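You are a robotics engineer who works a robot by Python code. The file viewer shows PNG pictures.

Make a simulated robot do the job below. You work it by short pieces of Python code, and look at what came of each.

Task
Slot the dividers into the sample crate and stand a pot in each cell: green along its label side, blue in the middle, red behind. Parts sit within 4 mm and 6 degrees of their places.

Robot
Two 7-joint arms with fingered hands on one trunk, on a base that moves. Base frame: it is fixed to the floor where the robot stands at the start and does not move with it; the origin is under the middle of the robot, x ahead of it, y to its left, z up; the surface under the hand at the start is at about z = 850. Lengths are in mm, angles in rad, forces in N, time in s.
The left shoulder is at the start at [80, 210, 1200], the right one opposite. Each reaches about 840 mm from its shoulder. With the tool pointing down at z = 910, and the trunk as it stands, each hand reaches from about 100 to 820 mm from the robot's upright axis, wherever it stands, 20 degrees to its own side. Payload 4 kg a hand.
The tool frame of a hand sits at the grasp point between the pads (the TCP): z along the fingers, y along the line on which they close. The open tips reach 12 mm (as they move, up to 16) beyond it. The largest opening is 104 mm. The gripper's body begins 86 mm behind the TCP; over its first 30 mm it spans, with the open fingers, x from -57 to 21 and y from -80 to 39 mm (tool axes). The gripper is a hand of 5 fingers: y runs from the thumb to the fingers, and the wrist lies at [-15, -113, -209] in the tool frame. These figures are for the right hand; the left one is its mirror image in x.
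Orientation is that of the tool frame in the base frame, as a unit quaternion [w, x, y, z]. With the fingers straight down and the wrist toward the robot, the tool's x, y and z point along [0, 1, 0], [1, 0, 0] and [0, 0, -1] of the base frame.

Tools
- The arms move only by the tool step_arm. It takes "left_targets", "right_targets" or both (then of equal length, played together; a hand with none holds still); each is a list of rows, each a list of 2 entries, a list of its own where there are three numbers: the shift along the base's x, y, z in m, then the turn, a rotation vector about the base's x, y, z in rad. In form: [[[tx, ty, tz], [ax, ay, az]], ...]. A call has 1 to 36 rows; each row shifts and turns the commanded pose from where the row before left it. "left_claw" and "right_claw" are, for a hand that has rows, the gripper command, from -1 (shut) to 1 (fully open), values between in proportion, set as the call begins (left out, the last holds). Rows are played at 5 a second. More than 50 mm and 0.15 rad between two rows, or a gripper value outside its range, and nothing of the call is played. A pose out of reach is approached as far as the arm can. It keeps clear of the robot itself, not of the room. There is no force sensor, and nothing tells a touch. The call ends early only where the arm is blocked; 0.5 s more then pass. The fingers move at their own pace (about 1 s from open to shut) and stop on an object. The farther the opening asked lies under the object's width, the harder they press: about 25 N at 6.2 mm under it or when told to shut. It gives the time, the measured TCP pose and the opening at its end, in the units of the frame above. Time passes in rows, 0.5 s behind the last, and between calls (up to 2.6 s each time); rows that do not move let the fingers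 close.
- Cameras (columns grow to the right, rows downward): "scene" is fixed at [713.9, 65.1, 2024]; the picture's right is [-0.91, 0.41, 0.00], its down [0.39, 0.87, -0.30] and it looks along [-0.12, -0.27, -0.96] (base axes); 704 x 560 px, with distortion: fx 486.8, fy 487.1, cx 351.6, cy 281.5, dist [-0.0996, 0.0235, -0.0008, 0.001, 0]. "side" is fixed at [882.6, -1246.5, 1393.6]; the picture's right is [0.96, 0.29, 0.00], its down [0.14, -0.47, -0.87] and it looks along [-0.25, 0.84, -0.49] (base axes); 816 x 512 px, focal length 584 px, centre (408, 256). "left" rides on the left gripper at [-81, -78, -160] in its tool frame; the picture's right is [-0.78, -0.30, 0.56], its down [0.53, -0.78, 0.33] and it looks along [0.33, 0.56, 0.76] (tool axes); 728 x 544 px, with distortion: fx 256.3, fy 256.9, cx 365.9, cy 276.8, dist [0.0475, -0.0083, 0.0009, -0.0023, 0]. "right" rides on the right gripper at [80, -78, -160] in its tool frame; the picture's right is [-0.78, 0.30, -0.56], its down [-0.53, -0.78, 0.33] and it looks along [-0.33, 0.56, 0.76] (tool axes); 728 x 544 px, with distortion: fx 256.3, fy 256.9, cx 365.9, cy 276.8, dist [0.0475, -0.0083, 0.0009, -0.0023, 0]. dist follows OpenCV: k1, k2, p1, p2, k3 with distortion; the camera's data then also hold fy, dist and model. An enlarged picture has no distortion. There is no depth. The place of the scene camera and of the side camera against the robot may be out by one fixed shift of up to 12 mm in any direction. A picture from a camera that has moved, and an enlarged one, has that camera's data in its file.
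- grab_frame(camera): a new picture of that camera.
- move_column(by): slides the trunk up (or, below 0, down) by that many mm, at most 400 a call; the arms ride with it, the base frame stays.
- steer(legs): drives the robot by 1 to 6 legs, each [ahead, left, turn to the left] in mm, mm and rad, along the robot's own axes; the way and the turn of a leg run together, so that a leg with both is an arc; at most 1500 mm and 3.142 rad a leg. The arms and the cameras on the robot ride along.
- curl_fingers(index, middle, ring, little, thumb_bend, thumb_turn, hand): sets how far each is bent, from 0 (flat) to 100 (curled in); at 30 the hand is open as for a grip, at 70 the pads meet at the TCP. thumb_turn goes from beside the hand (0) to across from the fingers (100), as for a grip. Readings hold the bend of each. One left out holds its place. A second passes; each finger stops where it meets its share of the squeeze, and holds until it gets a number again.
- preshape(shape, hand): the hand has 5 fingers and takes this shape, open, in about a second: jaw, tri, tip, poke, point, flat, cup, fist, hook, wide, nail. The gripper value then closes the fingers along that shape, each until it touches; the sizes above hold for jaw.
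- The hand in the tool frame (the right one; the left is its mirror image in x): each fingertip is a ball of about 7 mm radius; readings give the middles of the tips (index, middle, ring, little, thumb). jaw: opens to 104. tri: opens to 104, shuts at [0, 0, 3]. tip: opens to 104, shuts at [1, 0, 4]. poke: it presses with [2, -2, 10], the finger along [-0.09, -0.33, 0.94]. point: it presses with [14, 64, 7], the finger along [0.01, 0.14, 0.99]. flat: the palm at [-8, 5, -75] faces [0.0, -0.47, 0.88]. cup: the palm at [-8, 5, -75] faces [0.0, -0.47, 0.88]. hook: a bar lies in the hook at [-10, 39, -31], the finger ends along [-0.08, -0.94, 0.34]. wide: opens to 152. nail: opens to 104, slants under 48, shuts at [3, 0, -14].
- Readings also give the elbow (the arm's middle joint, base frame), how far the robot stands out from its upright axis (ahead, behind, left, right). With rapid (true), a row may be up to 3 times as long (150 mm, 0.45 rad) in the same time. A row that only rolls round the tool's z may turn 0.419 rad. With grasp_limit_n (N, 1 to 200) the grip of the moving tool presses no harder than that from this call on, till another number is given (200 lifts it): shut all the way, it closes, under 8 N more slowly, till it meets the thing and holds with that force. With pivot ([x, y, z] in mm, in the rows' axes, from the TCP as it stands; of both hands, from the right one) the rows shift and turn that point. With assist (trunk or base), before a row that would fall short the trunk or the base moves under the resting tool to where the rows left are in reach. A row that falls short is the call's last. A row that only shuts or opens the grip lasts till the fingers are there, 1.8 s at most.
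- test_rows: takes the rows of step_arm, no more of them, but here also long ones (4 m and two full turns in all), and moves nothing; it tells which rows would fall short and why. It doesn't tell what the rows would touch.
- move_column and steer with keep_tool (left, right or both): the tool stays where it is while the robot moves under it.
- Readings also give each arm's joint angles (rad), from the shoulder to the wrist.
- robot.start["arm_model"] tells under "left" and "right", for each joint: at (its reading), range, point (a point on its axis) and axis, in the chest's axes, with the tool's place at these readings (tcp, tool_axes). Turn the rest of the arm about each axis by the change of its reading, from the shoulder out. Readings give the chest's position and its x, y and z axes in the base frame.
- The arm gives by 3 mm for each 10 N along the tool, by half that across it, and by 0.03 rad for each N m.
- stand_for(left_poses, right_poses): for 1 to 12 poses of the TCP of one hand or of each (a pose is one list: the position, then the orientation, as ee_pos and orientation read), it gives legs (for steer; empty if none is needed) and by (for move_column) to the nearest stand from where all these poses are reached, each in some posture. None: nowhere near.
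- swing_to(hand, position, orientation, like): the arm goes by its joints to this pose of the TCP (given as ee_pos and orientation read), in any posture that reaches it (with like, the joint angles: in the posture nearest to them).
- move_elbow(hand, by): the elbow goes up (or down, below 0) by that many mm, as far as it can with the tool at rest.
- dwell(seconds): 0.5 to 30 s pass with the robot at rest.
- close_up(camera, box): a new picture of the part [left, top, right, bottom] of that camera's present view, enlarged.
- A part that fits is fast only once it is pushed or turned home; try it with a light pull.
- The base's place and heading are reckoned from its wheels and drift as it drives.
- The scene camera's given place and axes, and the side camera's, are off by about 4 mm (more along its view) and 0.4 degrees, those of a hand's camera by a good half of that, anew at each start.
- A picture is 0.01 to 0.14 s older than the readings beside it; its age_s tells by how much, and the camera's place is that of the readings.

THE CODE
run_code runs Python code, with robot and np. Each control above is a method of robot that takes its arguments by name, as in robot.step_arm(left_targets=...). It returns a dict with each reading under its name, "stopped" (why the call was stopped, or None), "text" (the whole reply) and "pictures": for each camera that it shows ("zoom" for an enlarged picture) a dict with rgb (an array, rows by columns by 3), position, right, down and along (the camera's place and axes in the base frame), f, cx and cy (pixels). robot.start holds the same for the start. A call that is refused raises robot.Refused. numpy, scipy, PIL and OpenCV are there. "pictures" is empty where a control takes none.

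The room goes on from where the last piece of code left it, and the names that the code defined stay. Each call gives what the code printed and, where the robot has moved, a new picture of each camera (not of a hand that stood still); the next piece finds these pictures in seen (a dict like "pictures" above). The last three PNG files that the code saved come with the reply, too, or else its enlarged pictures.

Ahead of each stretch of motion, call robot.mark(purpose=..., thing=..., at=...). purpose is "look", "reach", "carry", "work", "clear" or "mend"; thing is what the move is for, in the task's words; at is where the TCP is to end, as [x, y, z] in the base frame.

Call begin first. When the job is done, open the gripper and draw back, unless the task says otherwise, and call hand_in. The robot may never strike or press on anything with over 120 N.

Request:
begin()

```text
The code runs in /workdir/runs/start0.
clock: 0.0
left_ee_pos: [495.1, 1.8, 1106.3]
left_orientation: [-0.001, 0.707, 0.707, 0.001]
left_finger_gap: 103.7
left_shape: jaw
left_bend: [30.0, 30.0, 30.0, 30.0, 30.0, 97.0]
left_fingertips: [[-6.4, 58.5, 2.8], [10.8, 59.5, 4.3], [28.5, 59.8, -0.5], [42.6, 57.6, -18.5], [-0.8, -60.3, 1.3]]
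left_joint angles: [-0.812, 1.086, 0.311, 1.676, -0.688, -2.014, 0.047]
left_elbow: [250.5, 19.5, 1042.8]
right_ee_pos: [450.2, -383.2, 1144.0]
right_orientation: [-0.002, 0.707, 0.707, 0.001]
right_finger_gap: 103.7
right_shape: jaw
right_bend: [30.0, 30.0, 30.0, 30.0, 30.0, 97.0]
right_fingertips: [[5.6, 57.9, 2.8], [-11.9, 59.2, 4.2], [-28.9, 58.7, 0.2], [-42.5, 56.5, -19.8], [-0.7, -59.6, 1.7]]
right_joint angles: [1.052, 1.241, -0.492, 1.761, 1.025, -2.014, 0.157]
right_elbow: [207.6, -454.6, 1086.7]
trunk travel left (down, up): [-575.0, 265.0]
robot x, y, heading: [4.0, 2.9, -0.004]
stands out: [570.0, 270.0, 299.0, 526.0]
chest position: [3.2, -1.6, 1200.1]
chest axes: [[1.0, 0.0, -0.0024], [0.0, 1.0, 0.0017], [0.0024, -0.0017, 1.0]]
at 0 s; pictures: scene, right, left, side
```

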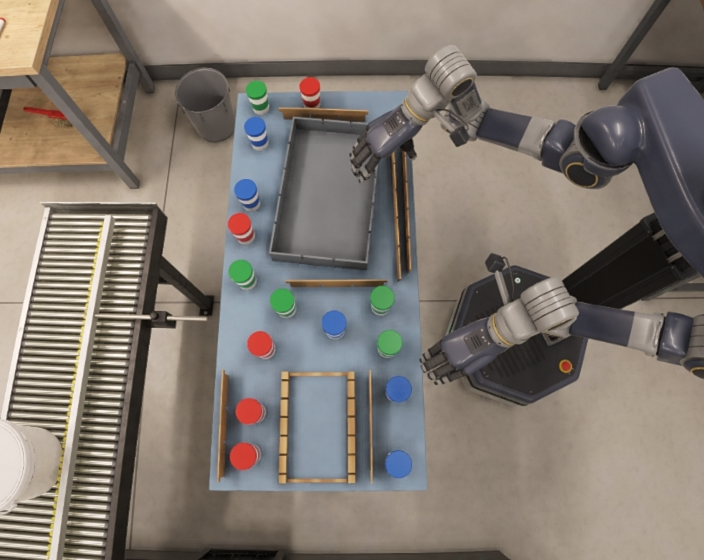

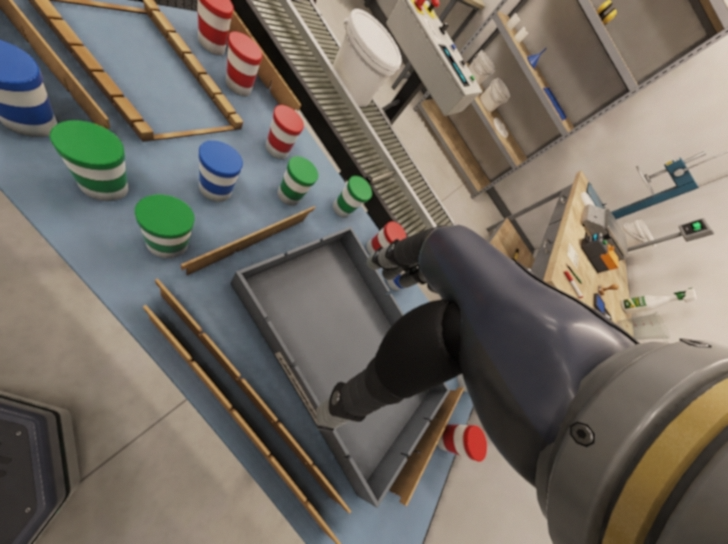

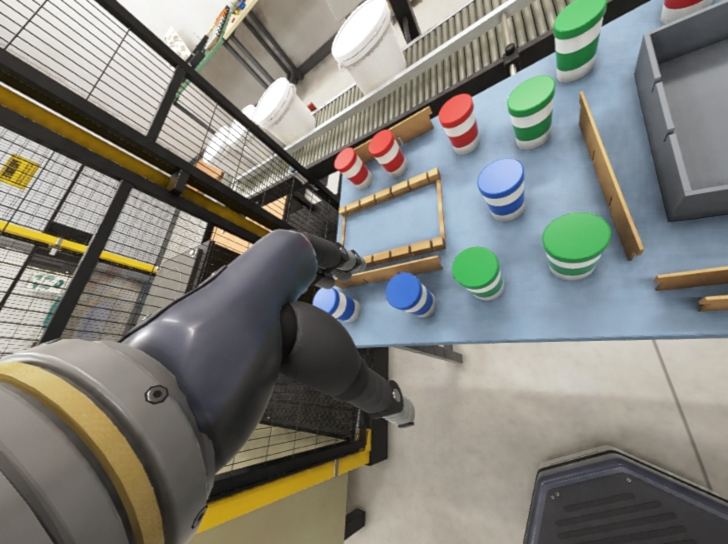

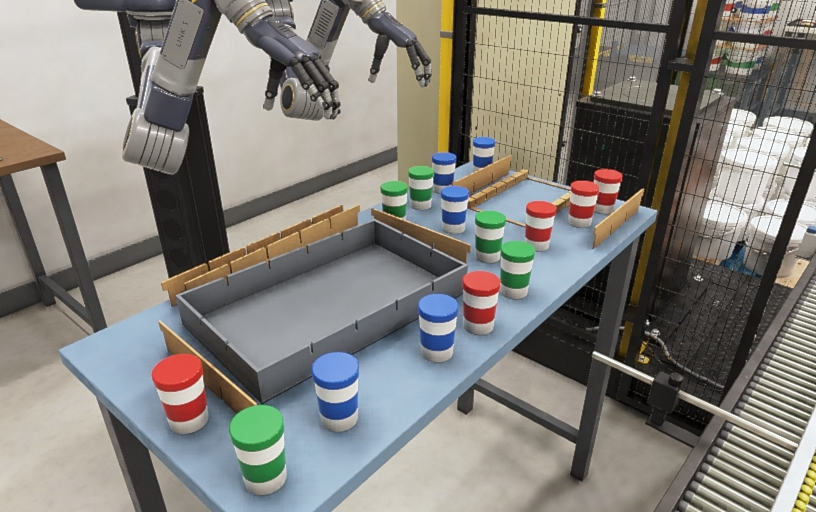

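```python
import numpy as np, cv2, json, os
from PIL import Image
print(robot.start.keys())
for k,v in robot.start.items():
    if k not in('pictures',): print(k, v)
for c,p in robot.start['pictures'].items():
    print(c,{k:(v if k!='rgb' else v.shape) for k,v in p.items()})
def save(img,name):
    Image.fromarray(img).save(name)
Z={}
def zoom(cam,box,name):
    r=robot.close_up(camera=cam,box=box)
    p=r['pictures']['zoom']; Z[name]=p
    save(p['rgb'],name+'.png')
    print(name,{k:(v if k!='rgb' else v.shape) for k,v in p.items()})
    return p
zoom('scene',[255,90,435,300],'sc_crate')
zoom('side',[140,190,500,420],'sd_crate')
zoom('scene',[200,345,440,500],'sc_rack')
```

```text
dict_keys(['stopped', 'text', 'clock', 'left_ee_pos', 'left_orientation', 'left_finger_gap', 'left_shape', 'left_bend', 'left_fingertips', 'left_joint angles', 'left_elbow', 'right_ee_pos', 'right_orientation', 'right_finger_gap', 'right_shape', 'right_bend', 'right_fingertips', 'right_joint angles', 'right_elbow', 'trunk travel left (down, up)', 'robot x, y, heading', 'stands out', 'chest position', 'chest axes', 'pictures', 'arm_model'])
stopped None
text clock: 0.0
left_ee_pos: [495.1, 1.8, 1106.3]
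left_orientation: [-0.001, 0.707, 0.707, 0.001]
left_finger_gap: 103.7
left_shape: jaw
left_bend: [30.0, 30.0, 30.0, 30.0, 30.0, 97.0]
left_fingertips: [[-6.4, 58.5, 2.8], [10.8, 59.5, 4.3], [28.5, 59.8, -0.5], [42.6, 57.6, -18.5], [-0.8, -60.3, 1.3]]
left_joint angles: [-0.812, 1.086, 0.311, 1.676, -0.688, -2.014, 0.047]
left_elbow: [250.5, 19.5, 1042.8]
right_ee_pos: [450.2, -383.2, 1144.0]
right_orientation: [-0.002, 0.707, 0.707, 0.001]
right_finger_gap: 103.7
right_shape: jaw
right_bend: [30.0, 30.0, 30.0, 30.0, 30.0, 97.0]
right_fingertips: [[5.6, 57.9, 2.8], [-11.9, 59.2, 4.2], [-28.9, 58.7, 0.2], [-42.5, 56.5, -19.8], [-0.7, -59.6, 1.7]]
right_joint angles: [1.052, 1.241, -0.492, 1.761, 1.025, -2.014, 0.157]
right_elbow: [207.6, -454.6, 1086.7]
trunk travel left (down, up): [-575.0, 265.0]
robot x, y, heading: [4.0, 2.9, -0.004]
stands out: [570.0, 270.0, 299.0, 526.0]
chest position: [3.2, -1.6, 1200.1]
chest axes: [[1.0, 0.0, -0.0024], [0.0, 1.0, 0.0017], [0.0024, -0.0017, 1.0]]
clock 0.0
left_ee_pos [495.1, 1.8, 1106.3]
left_orientation [-0.001, 0.707, 0.707, 0.001]
left_finger_gap 103.7
left_shape jaw
left_bend [30.0, 30.0, 30.0, 30.0, 30.0, 97.0]
left_fingertips [[-6.4, 58.5, 2.8], [10.8, 59.5, 4.3], [28.5, 59.8, -0.5], [42.6, 57.6, -18.5], [-0.8, -60.3, 1.3]]
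left_joint angles [-0.812, 1.086, 0.311, 1.676, -0.688, -2.014, 0.047]
left_elbow [250.5, 19.5, 1042.8]
right_ee_pos [450.2, -383.2, 1144.0]
right_orientation [-0.002, 0.707, 0.707, 0.001]
right_finger_gap 103.7
right_shape jaw
right_bend [30.0, 30.0, 30.0, 30.0, 30.0, 97.0]
right_fingertips [[5.6, 57.9, 2.8], [-11.9, 59.2, 4.2], [-28.9, 58.7, 0.2], [-42.5, 56.5, -19.8], [-0.7, -59.6, 1.7]]
right_joint angles [1.052, 1.241, -0.492, 1.761, 1.025, -2.014, 0.157]
right_elbow [207.6, -454.6, 1086.7]
trunk travel left (down, up) [-575.0, 265.0]
robot x, y, heading [4.0, 2.9, -0.004]
stands out [570.0, 270.0, 299.0, 526.0]
chest position [3.2, -1.6, 1200.1]
chest axes [[1.0, 0.0, -0.0024], [0.0, 1.0, 0.0017], [0.0024, -0.0017, 1.0]]
arm_model {'left': {'at': [-0.81088, 1.08594, 0.31102, 1.67552, -0.68766, -2.01446, 0.04782], 'range': [[-1.8675, 1.8675], [-1.15192, 2.16421], [-2.56563, 2.56563], [0.03491, 2.56563], [-2.86234, 2.86234], [-2.00713, 2.00713], [-3.00197, 3.00197]], 'point': [[76.9, 212.1, 69.9], [77.1, 212.0, -0.1], [132.0, 154.2, -41.8], [249.7, 21.5, -156.0], [280.5, 30.5, -63.3], [374.1, 22.0, 117.7], [416.5, 22.0, 62.0]], 'axis': [[-0.0024, 0.0017, 1.0], [-0.7249, -0.6889, -0.0006], [-0.6106, 0.6421, 0.4635], [-0.5925, -0.7588, 0.2705], [-0.4587, 0.0417, -0.8876], [-0.0375, -0.9989, -0.0276], [-0.6049, 0.0007, 0.7963]], 'slides': [False, False, False, False, False, False, False], 'tcp': [488.4, 6.8, -91.0], 'tool_axes': [[-0.0005, 1.0, -0.0013], [1.0, 0.0005, 0.0039], [0.0039, -0.0013, -1.0]]}, 'right': {'at': [1.05208, 1.24041, -0.49131, 1.76104, 1.02521, -2.01428, 0.15691], 'range': [[-1.8675, 1.8675], [-1.15192, 2.16421], [-2.56563, 2.56563], [0.03491, 2.56563], [-2.86234, 2.86234], [-2.00713, 2.00713], [-3.00197, 3.00197]], 'point': [[76.9, -207.9, 70.6], [77.1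, -208.0, 0.6], [119.3, -282.0, -28.3], [207.0, -454.4, -112.7], [239.0, -424.5, -24.9], [330.9, -395.4, 154.8], [373.3, -395.5, 99.1]], 'axis': [[0.0024, -0.0017, -1.0], [-0.8685, -0.4957, -0.0013], [0.4697, -0.822, -0.322], [-0.6909, -0.5693, 0.4455], [0.4508, 0.1425, 0.8812], [0.1247, -0.9875, 0.096], [0.6049, -0.001, -0.7963]], 'slides': [False, False, False, False, False, False, False], 'tcp': [445.2, -380.7, -54.0], 'tool_axes': [[-0.0002, 1.0, -0.0014], [1.0, 0.0002, 0.0039], [0.0039, -0.0014, -1.0]]}}
scene {'position': array([ 713.9,   65.1, 2024. ]), 'right': array([-0.9111,  0.4123,  0.    ]), 'down': array([ 0.3939,  0.8703, -0.2956]), 'along': array([-0.1219, -0.2693, -0.9553]), 'f': 486.8, 'cx': 351.6, 'cy': 281.5, 'fy': 487.1, 'dist': array([-0.0996,  0.0235, -0.0008,  0.001 ,  0.    ]), 'model': 'radial', 'age_s': 0.03, 'rgb': (560, 704, 3)}
right {'position': array([ 371.5, -303.9, 1303. ]), 'right': array([ 0.2963, -0.7773,  0.5549]), 'down': array([-0.7762, -0.5345, -0.3342]), 'along': array([ 0.5564, -0.3317, -0.7618]), 'f': 256.3, 'cx': 365.9, 'cy': 276.8, 'fy': 256.9, 'dist': array([ 0.0475, -0.0083,  0.0009, -0.0023,  0.    ]), 'model': 'radial', 'age_s': 0.035, 'rgb': (544, 728, 3)}
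left {'position': array([ 416.2,  -77.4, 1267. ]), 'right': array([-0.2959, -0.7757, -0.5574]), 'down': array([-0.7774,  0.5345, -0.3313]), 'along': array([ 0.5549,  0.3354, -0.7612]), 'f': 256.3, 'cx': 365.9, 'cy': 276.8, 'fy': 256.9, 'dist': array([ 0.0475, -0.0083,  0.0009, -0.0023,  0.    ]), 'model': 'radial', 'age_s': 0.024, 'rgb': (544, 728, 3)}
side {'position': array([  882.6, -1246.5,  1393.6]), 'right': array([0.9575, 0.2884, 0.    ]), 'down': array([ 0.1401, -0.465 , -0.8742]), 'along': array([-0.2521,  0.837 , -0.4856]), 'f': 584.3, 'cx': 408.0, 'cy': 256.0, 'age_s': 0.024, 'rgb': (512, 816, 3)}
sc_crate {'position': array([ 713.9,   65.1, 2024. ]), 'right': array([-0.9111,  0.4123,  0.    ]), 'down': array([ 0.3939,  0.8703, -0.2956]), 'along': array([-0.1219, -0.2693, -0.9553]), 'f': 1283.9, 'cx': 370.1, 'cy': 514.1, 'age_s': 0.03, 'rgb': (563, 704, 3)}
sd_crate {'position': array([  882.6, -1246.5,  1393.6]), 'right': array([0.9575, 0.2884, 0.    ]), 'down': array([ 0.1401, -0.465 , -0.8742]), 'along': array([-0.2521,  0.837 , -0.4856]), 'f': 1300.6, 'cx': 603.9, 'cy': 146.9, 'age_s': 0.024, 'rgb': (512, 816, 3)}
sc_rack {'position': array([ 713.9,   65.1, 2024. ]), 'right': array([-0.9111,  0.4123,  0.    ]), 'down': array([ 0.3939,  0.8703, -0.2956]), 'along': array([-0.1219, -0.2693, -0.9553]), 'f': 1387.8, 'cx': 446.1, 'cy': -130.4, 'age_s': 0.03, 'rgb': (563, 704, 3)}
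at 0 s; pictures: sc_crate.png, sd_crate.png, sc_rack.png
```

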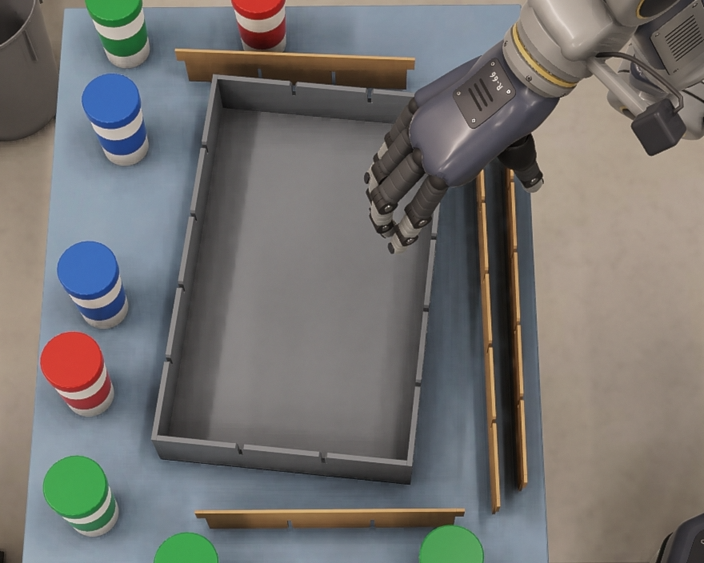

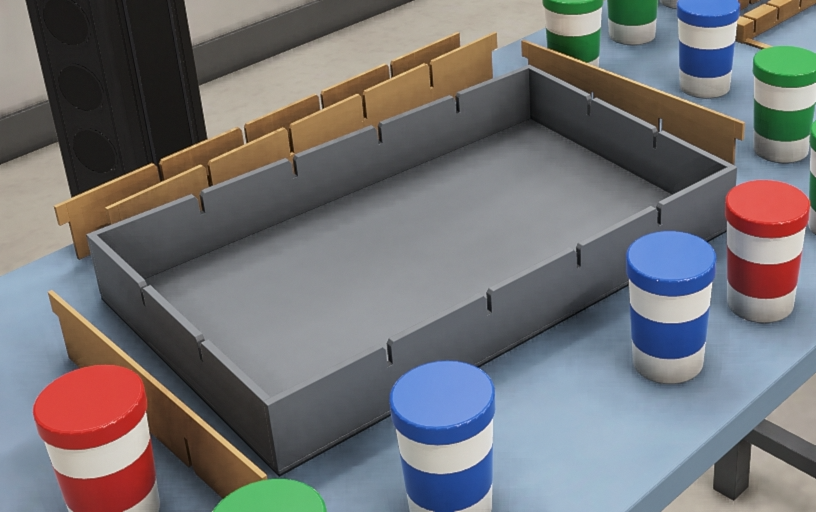

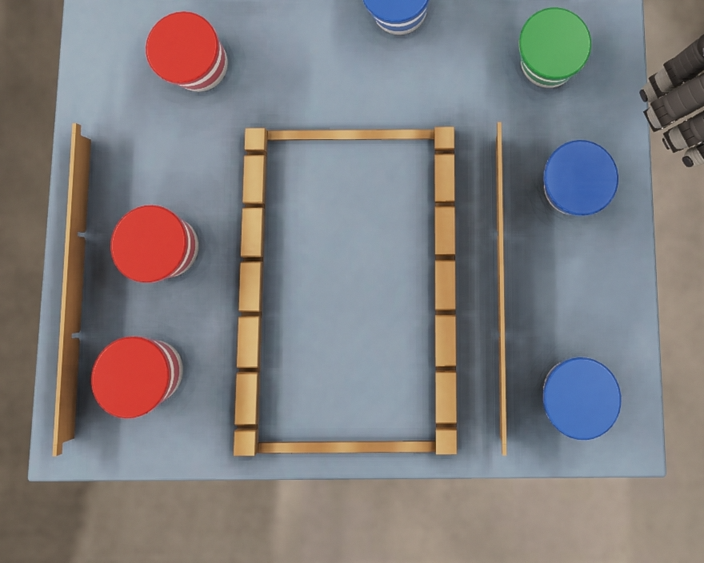

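```python
def proj(p,X):
    X=np.atleast_2d(np.asarray(X,float)); d=X-p['position']
    R=cam_R(p)
    c=d@R.T
    x=c[:,0]/c[:,2]; y=c[:,1]/c[:,2]
    if 'dist' in p and p['dist'] is not None:
        k1,k2,p1,p2,k3=p['dist']; r2=x*x+y*y; g=1+k1*r2+k2*r2*r2+k3*r2**3
        x,y=x*g+2*p1*x*y+p2*(r2+2*x*x), y*g+p1*(r2+2*y*y)+2*p2*x*y
    return np.c_[p['f']*x+p['cx'], p.get('fy',p['f'])*y+p['cy']]
def cam_R(p):
    R=np.array([p['right'],p['down'],p['along']],float)
    u,s,vt=np.linalg.svd(R); return u@vt
def ray(p,uv):
    uv=np.atleast_2d(np.asarray(uv,float))
    K=np.array([[p['f'],0,p['cx']],[0,p.get('fy',p['f']),p['cy']],[0,0,1]])
    if 'dist' in p and p['dist'] is not None:
        n=cv2.undistortPointsIter(uv.reshape(-1,1,2),K,np.array(p['dist'],float),None,None,(cv2.TERM_CRITERIA_COUNT|cv2.TERM_CRITERIA_EPS,100,1e-10)).reshape(-1,2)
    else: n=np.c_[(uv[:,0]-K[0,2])/K[0,0],(uv[:,1]-K[1,2])/K[1,1]]
    d=np.c_[n,np.ones(len(n))]@cam_R(p)
    return d/np.linalg.norm(d,axis=1,keepdims=True)
def onz(p,uv,z):
    d=ray(p,uv); t=(z-p['position'][2])/d[:,2]
    return p['position']+d*t[:,None]
def tri(obs):
    A=np.zeros((3,3));b=np.zeros(3);L=[]
    for p,uv in obs:
        d=ray(p,uv)[0];M=np.eye(3)-np.outer(d,d);A+=M;b+=M@p['position'];L.append((M,p['position']))
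    X=np.linalg.solve(A,b)
    return X,[round(float(np.linalg.norm(M@(X-o))),2) for M,o in L]
np.set_printoptions(precision=2,suppress=True,linewidth=160)
zoom('right',[130,190,490,544],'r_crate')
zoom('right',[220,310,400,445],'r_label')
zoom('left',[540,70,728,330],'l_div')
```

```text
r_crate {'position': array([ 371.5, -303.9, 1303. ]), 'right': array([ 0.3 , -0.78,  0.55]), 'down': array([-0.78, -0.53, -0.33]), 'along': array([ 0.56, -0.33, -0.76]), 'f': 407.5, 'cx': 446.4, 'cy': 136.6, 'age_s': 0.035, 'rgb': (543, 728, 3)}
r_label {'position': array([ 371.5, -303.9, 1303. ]), 'right': array([ 0.3 , -0.78,  0.55]), 'down': array([-0.78, -0.53, -0.33]), 'along': array([ 0.56, -0.33, -0.76]), 'f': 1052.2, 'cx': 587.9, 'cy': -133.1, 'age_s': 0.035, 'rgb': (543, 728, 3)}
l_div {'position': array([ 416.2,  -77.4, 1267. ]), 'right': array([-0.3 , -0.78, -0.56]), 'down': array([-0.78,  0.53, -0.33]), 'along': array([ 0.55,  0.34, -0.76]), 'f': 553.4, 'cx': -43.9, 'cy': 430.5, 'age_s': 0.024, 'rgb': (543, 728, 3)}
at 0 s; pictures: r_crate.png, r_label.png, l_div.png
```

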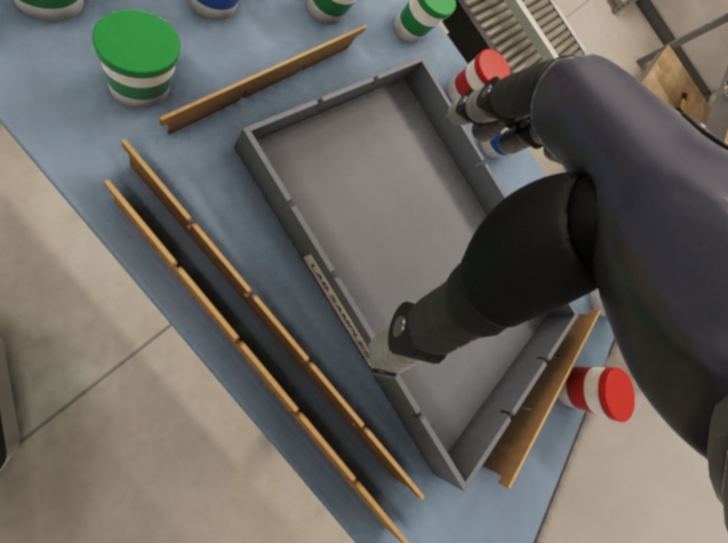

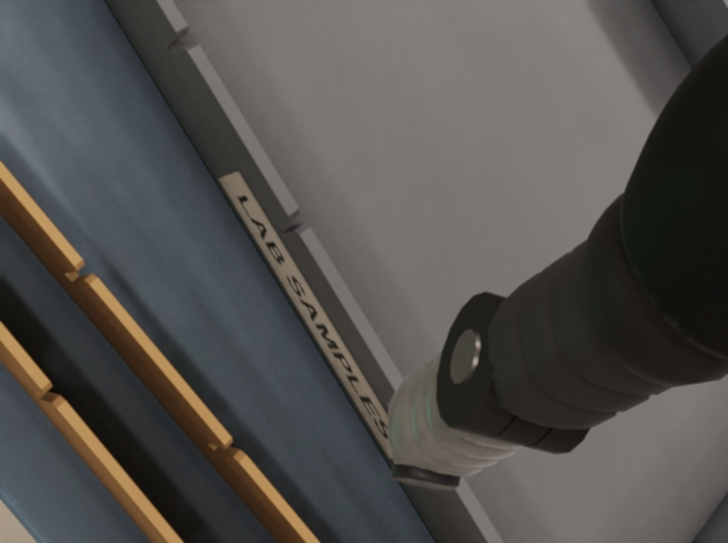

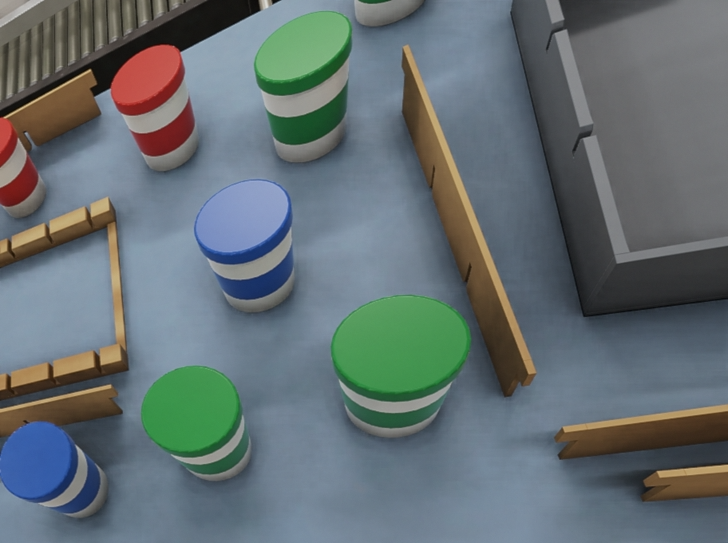

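```python
S0=robot.start['pictures']
for n,uv in dict(t1=(238,93),t2=(408,92),t3=(426,489),t4=(209,490)).items(): print(n,onz(S0['scene'],uv,850))
for n,uv in dict(a=(293,118),b=(380,122),c=(367,262),d=(271,254)).items(): print(n,onz(S0['scene'],uv,910))
def zoomq(cam,box,name):
    r=robot.close_up(camera=cam,box=box)
    p=r['pictures']['zoom']; Z[name]=p
    save(p['rgb'],name+'.png')
    return p
zoomq('scene',[262,215,382,310],'s1')
zoomq('scene',[262,85,382,180],'s2')
zoomq('scene',[325,200,445,295],'s3')
```

```text
t1 [[ 629.6  -930.34  850.  ]]
t2 [[ 175.59 -725.38  850.  ]]
t3 [[613.75 253.17 850.  ]]
t4 [[1066.89   53.99  850.  ]]
a [[ 525.54 -736.68  910.  ]]
b [[ 316.68 -627.21  910.  ]]
c [[ 517.33 -278.62  910.  ]]
d [[ 722.42 -394.34  910.  ]]
at 0 s; pictures: s1.png, s2.png, s3.png
```

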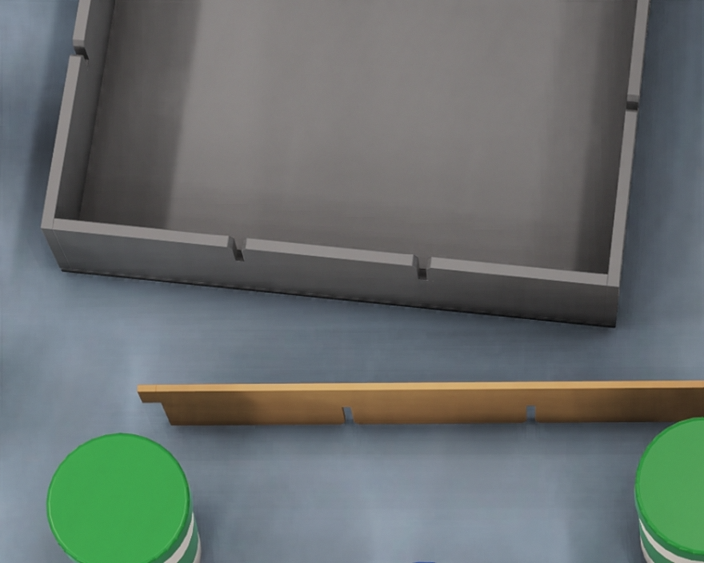

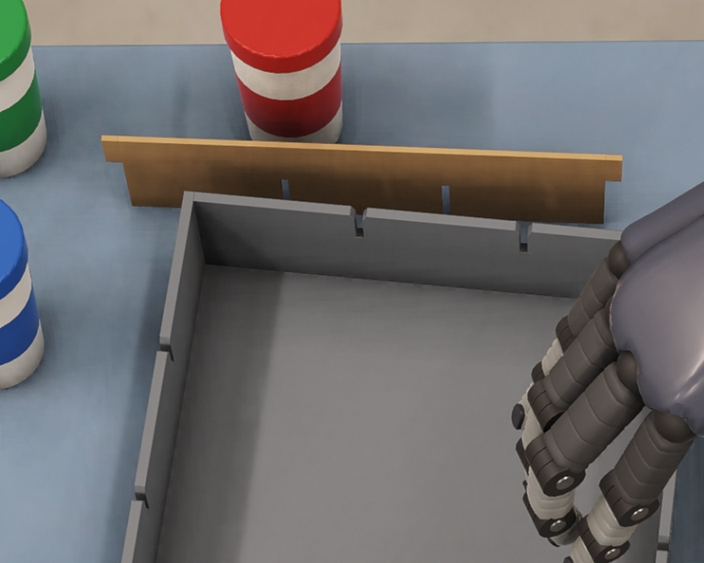

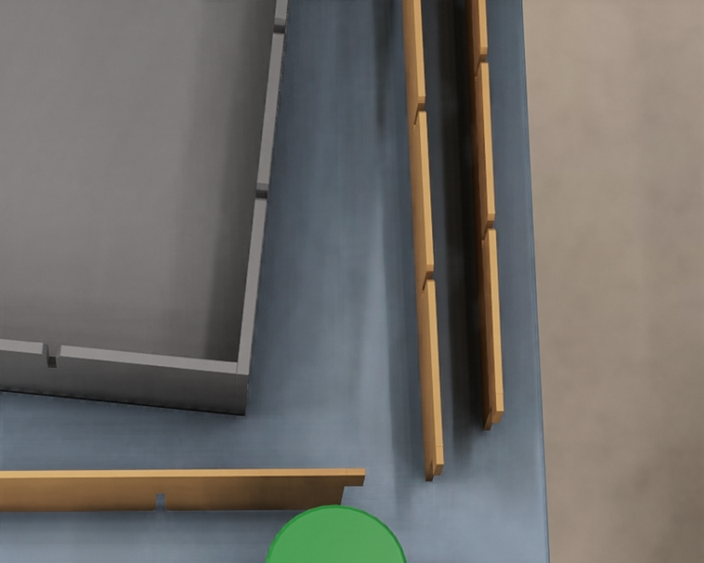

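```python
zoomq('side',[150,255,310,355],'d1')
zoomq('side',[205,325,365,425],'d2')
zoomq('side',[325,195,485,295],'d3')
```

```text
at 0 s; pictures: d1.png, d2.png, d3.png
```

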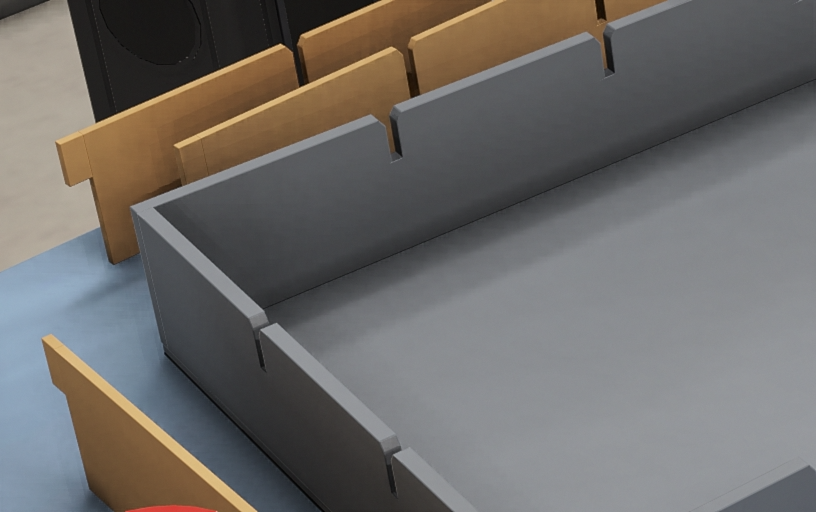

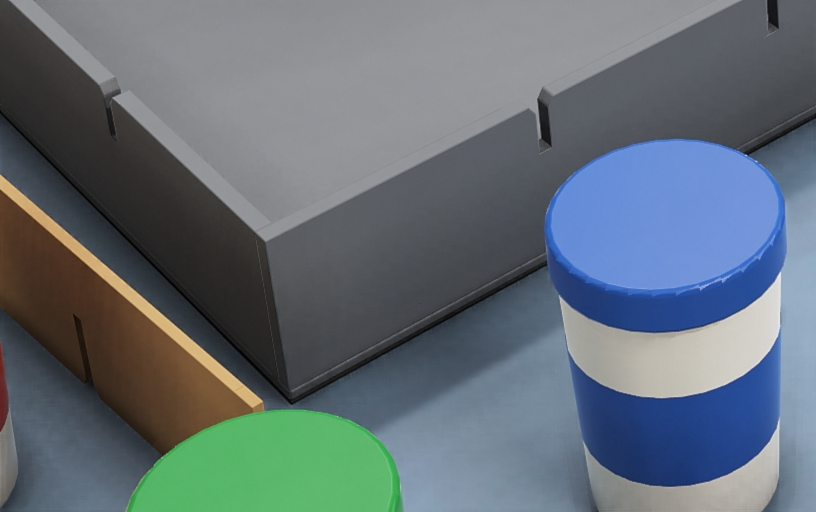

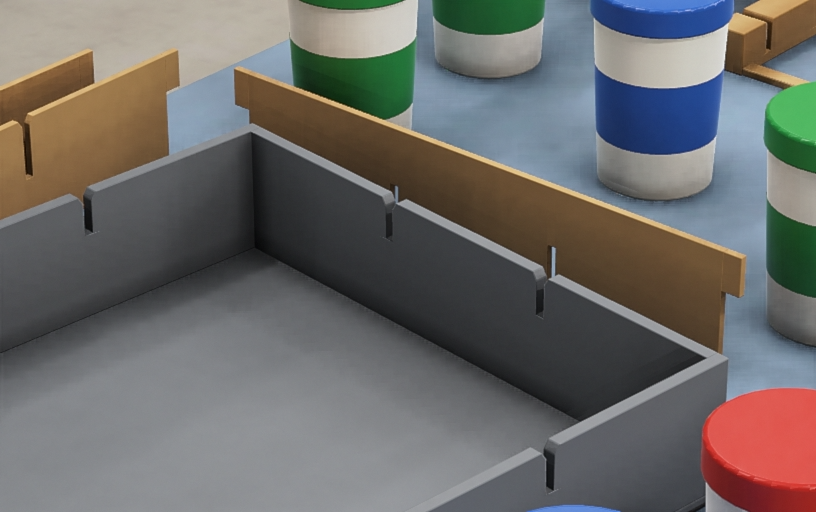

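```python
print('D',tri([(Z['s1'],(42,227)),(Z['d3'],(727,358))]))
print('C',tri([(Z['s1'],(619,286)),(Z['d3'],(251,124))]))
print('A',tri([(Z['s2'],(184,192)),(Z['d2'],(266,241))]))
print('C r',tri([(Z['s1'],(619,286)),(Z['r_crate'],(243,127))]))
print('C l',tri([(Z['s1'],(619,286)),(Z['l_div'],(617,263))]))
print('C rl',tri([(Z['r_crate'],(243,127)),(Z['l_div'],(617,263))]))
print('C all',tri([(Z['r_crate'],(243,127)),(Z['l_div'],(617,263)),(Z['s1'],(619,286)),(Z['d3'],(251,124))]))
print('Cb',tri([(Z['s1'],(615,326)),(Z['l_div'],(585,315))]))
print('B',tri([(Z['d1'],(131,207)),(Z['r_crate'],(465,484))]))
print('S1 far',tri([(Z['s1'],(138,388)),(Z['d3'],(744,256))]))
print('S1 near',tri([(Z['s3'],(365,472)),(Z['d3'],(237,68))]))
print('S0 near',tri([(Z['s2'],(623,157)),(Z['d1'],(47,336))]))
print('S0 far',tri([(Z['s2'],(102,139)),(Z['d2'],(258,404))]))
print('L1 left',tri([(Z['s3'],(439,463)),(Z['d3'],(176,49))]))
print('L2 left',tri([(Z['s3'],(500,406)),(Z['d3'],(90,49))]))
print('L1 right',tri([(Z['d1'],(176,145)),(Z['r_crate'],(423,497))]))
zoomq('right',[200,190,400,340],'r1')
zoomq('right',[290,400,490,544],'r2')
zoomq('right',[130,220,290,340],'r3')
```

```text
D (array([ 729.36, -400.97,  902.38]), [3.27, 3.27])
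C (array([ 518.88, -276.79,  902.68]), [2.65, 2.65])
A (array([ 526.33, -745.32,  900.85]), [3.38, 3.38])
C r (array([ 523.45, -274.48,  928.33]), [5.33, 5.33])
C l (array([ 523.54, -264.85,  939.53]), [1.58, 1.58])
C rl (array([ 532.61, -277.89,  913.71]), [0.05, 0.05])
C all (array([ 526.83, -278.44,  910.4 ]), [6.69, 6.48, 9.72, 7.24])
Cb (array([ 523.78, -264.59,  891.73]), [0.96, 0.96])
B (array([ 331.13, -628.01,  905.73]), [5.48, 5.48])
S1 far (array([ 719.13, -320.16,  897.85]), [3.17, 3.17])
S1 near (array([ 492.12, -219.27,  897.76]), [2.73, 2.73])
S0 near (array([ 328.08, -680.03,  896.47]), [3.36, 3.36])
S0 far (array([ 549.99, -792.66,  895.43]), [3.57, 3.57])
L1 left (array([ 462.46, -209.96,  898.35]), [2.66, 2.66])
L2 left (array([ 428.99, -221.46,  899.18]), [3.2, 3.2])
L1 right (array([ 314.17, -586.84,  900.78]), [3.44, 3.44])
at 0 s; pictures: r1.png, r2.png, r3.png
```

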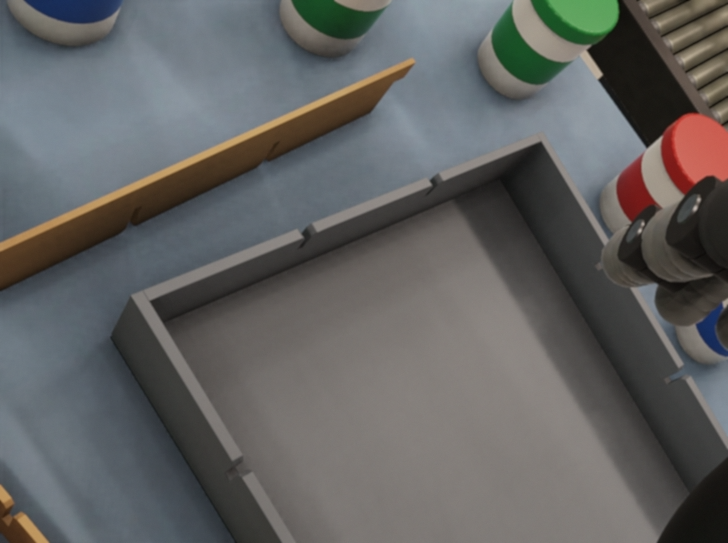

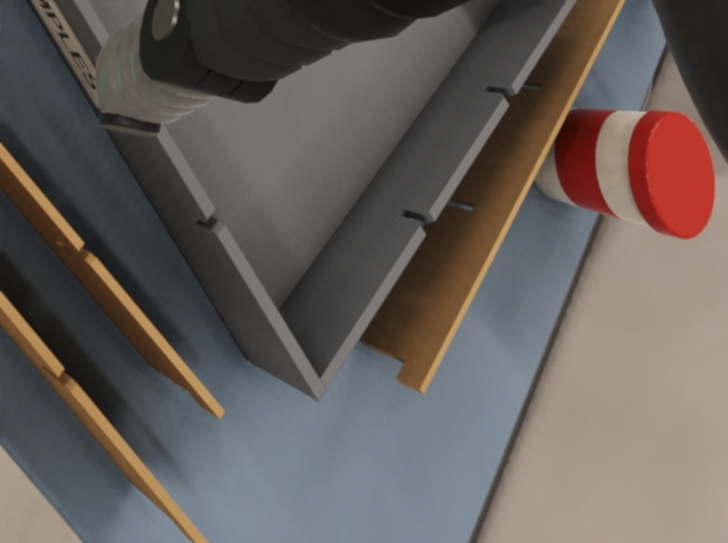

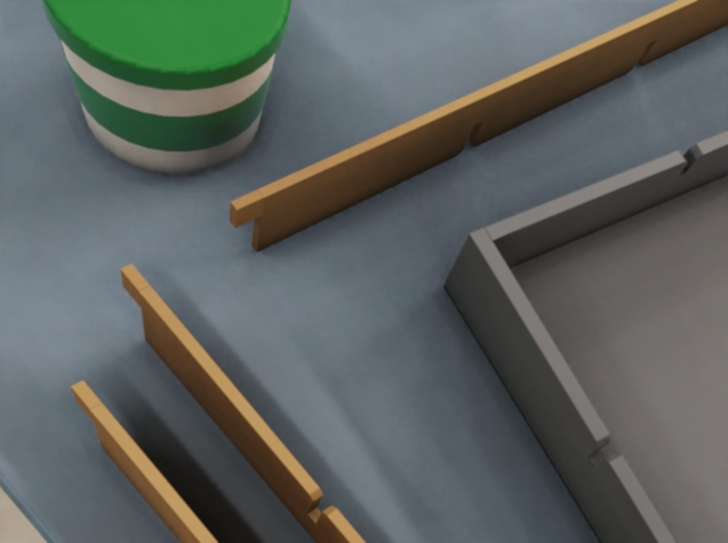

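```python
import time, sys, scipy
print(sys.version, scipy.__version__, os.cpu_count())
t=time.time()
zoomq('side',[545,160,675,260],'d4')
zoomq('side',[410,125,560,225],'d5')
zoomq('scene',[195,360,345,490],'s4')
print(time.time()-t)
```

```text
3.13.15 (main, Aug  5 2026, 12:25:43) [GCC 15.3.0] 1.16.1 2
4.578834056854248
at 0 s; pictures: d4.png, d5.png, s4.png
```

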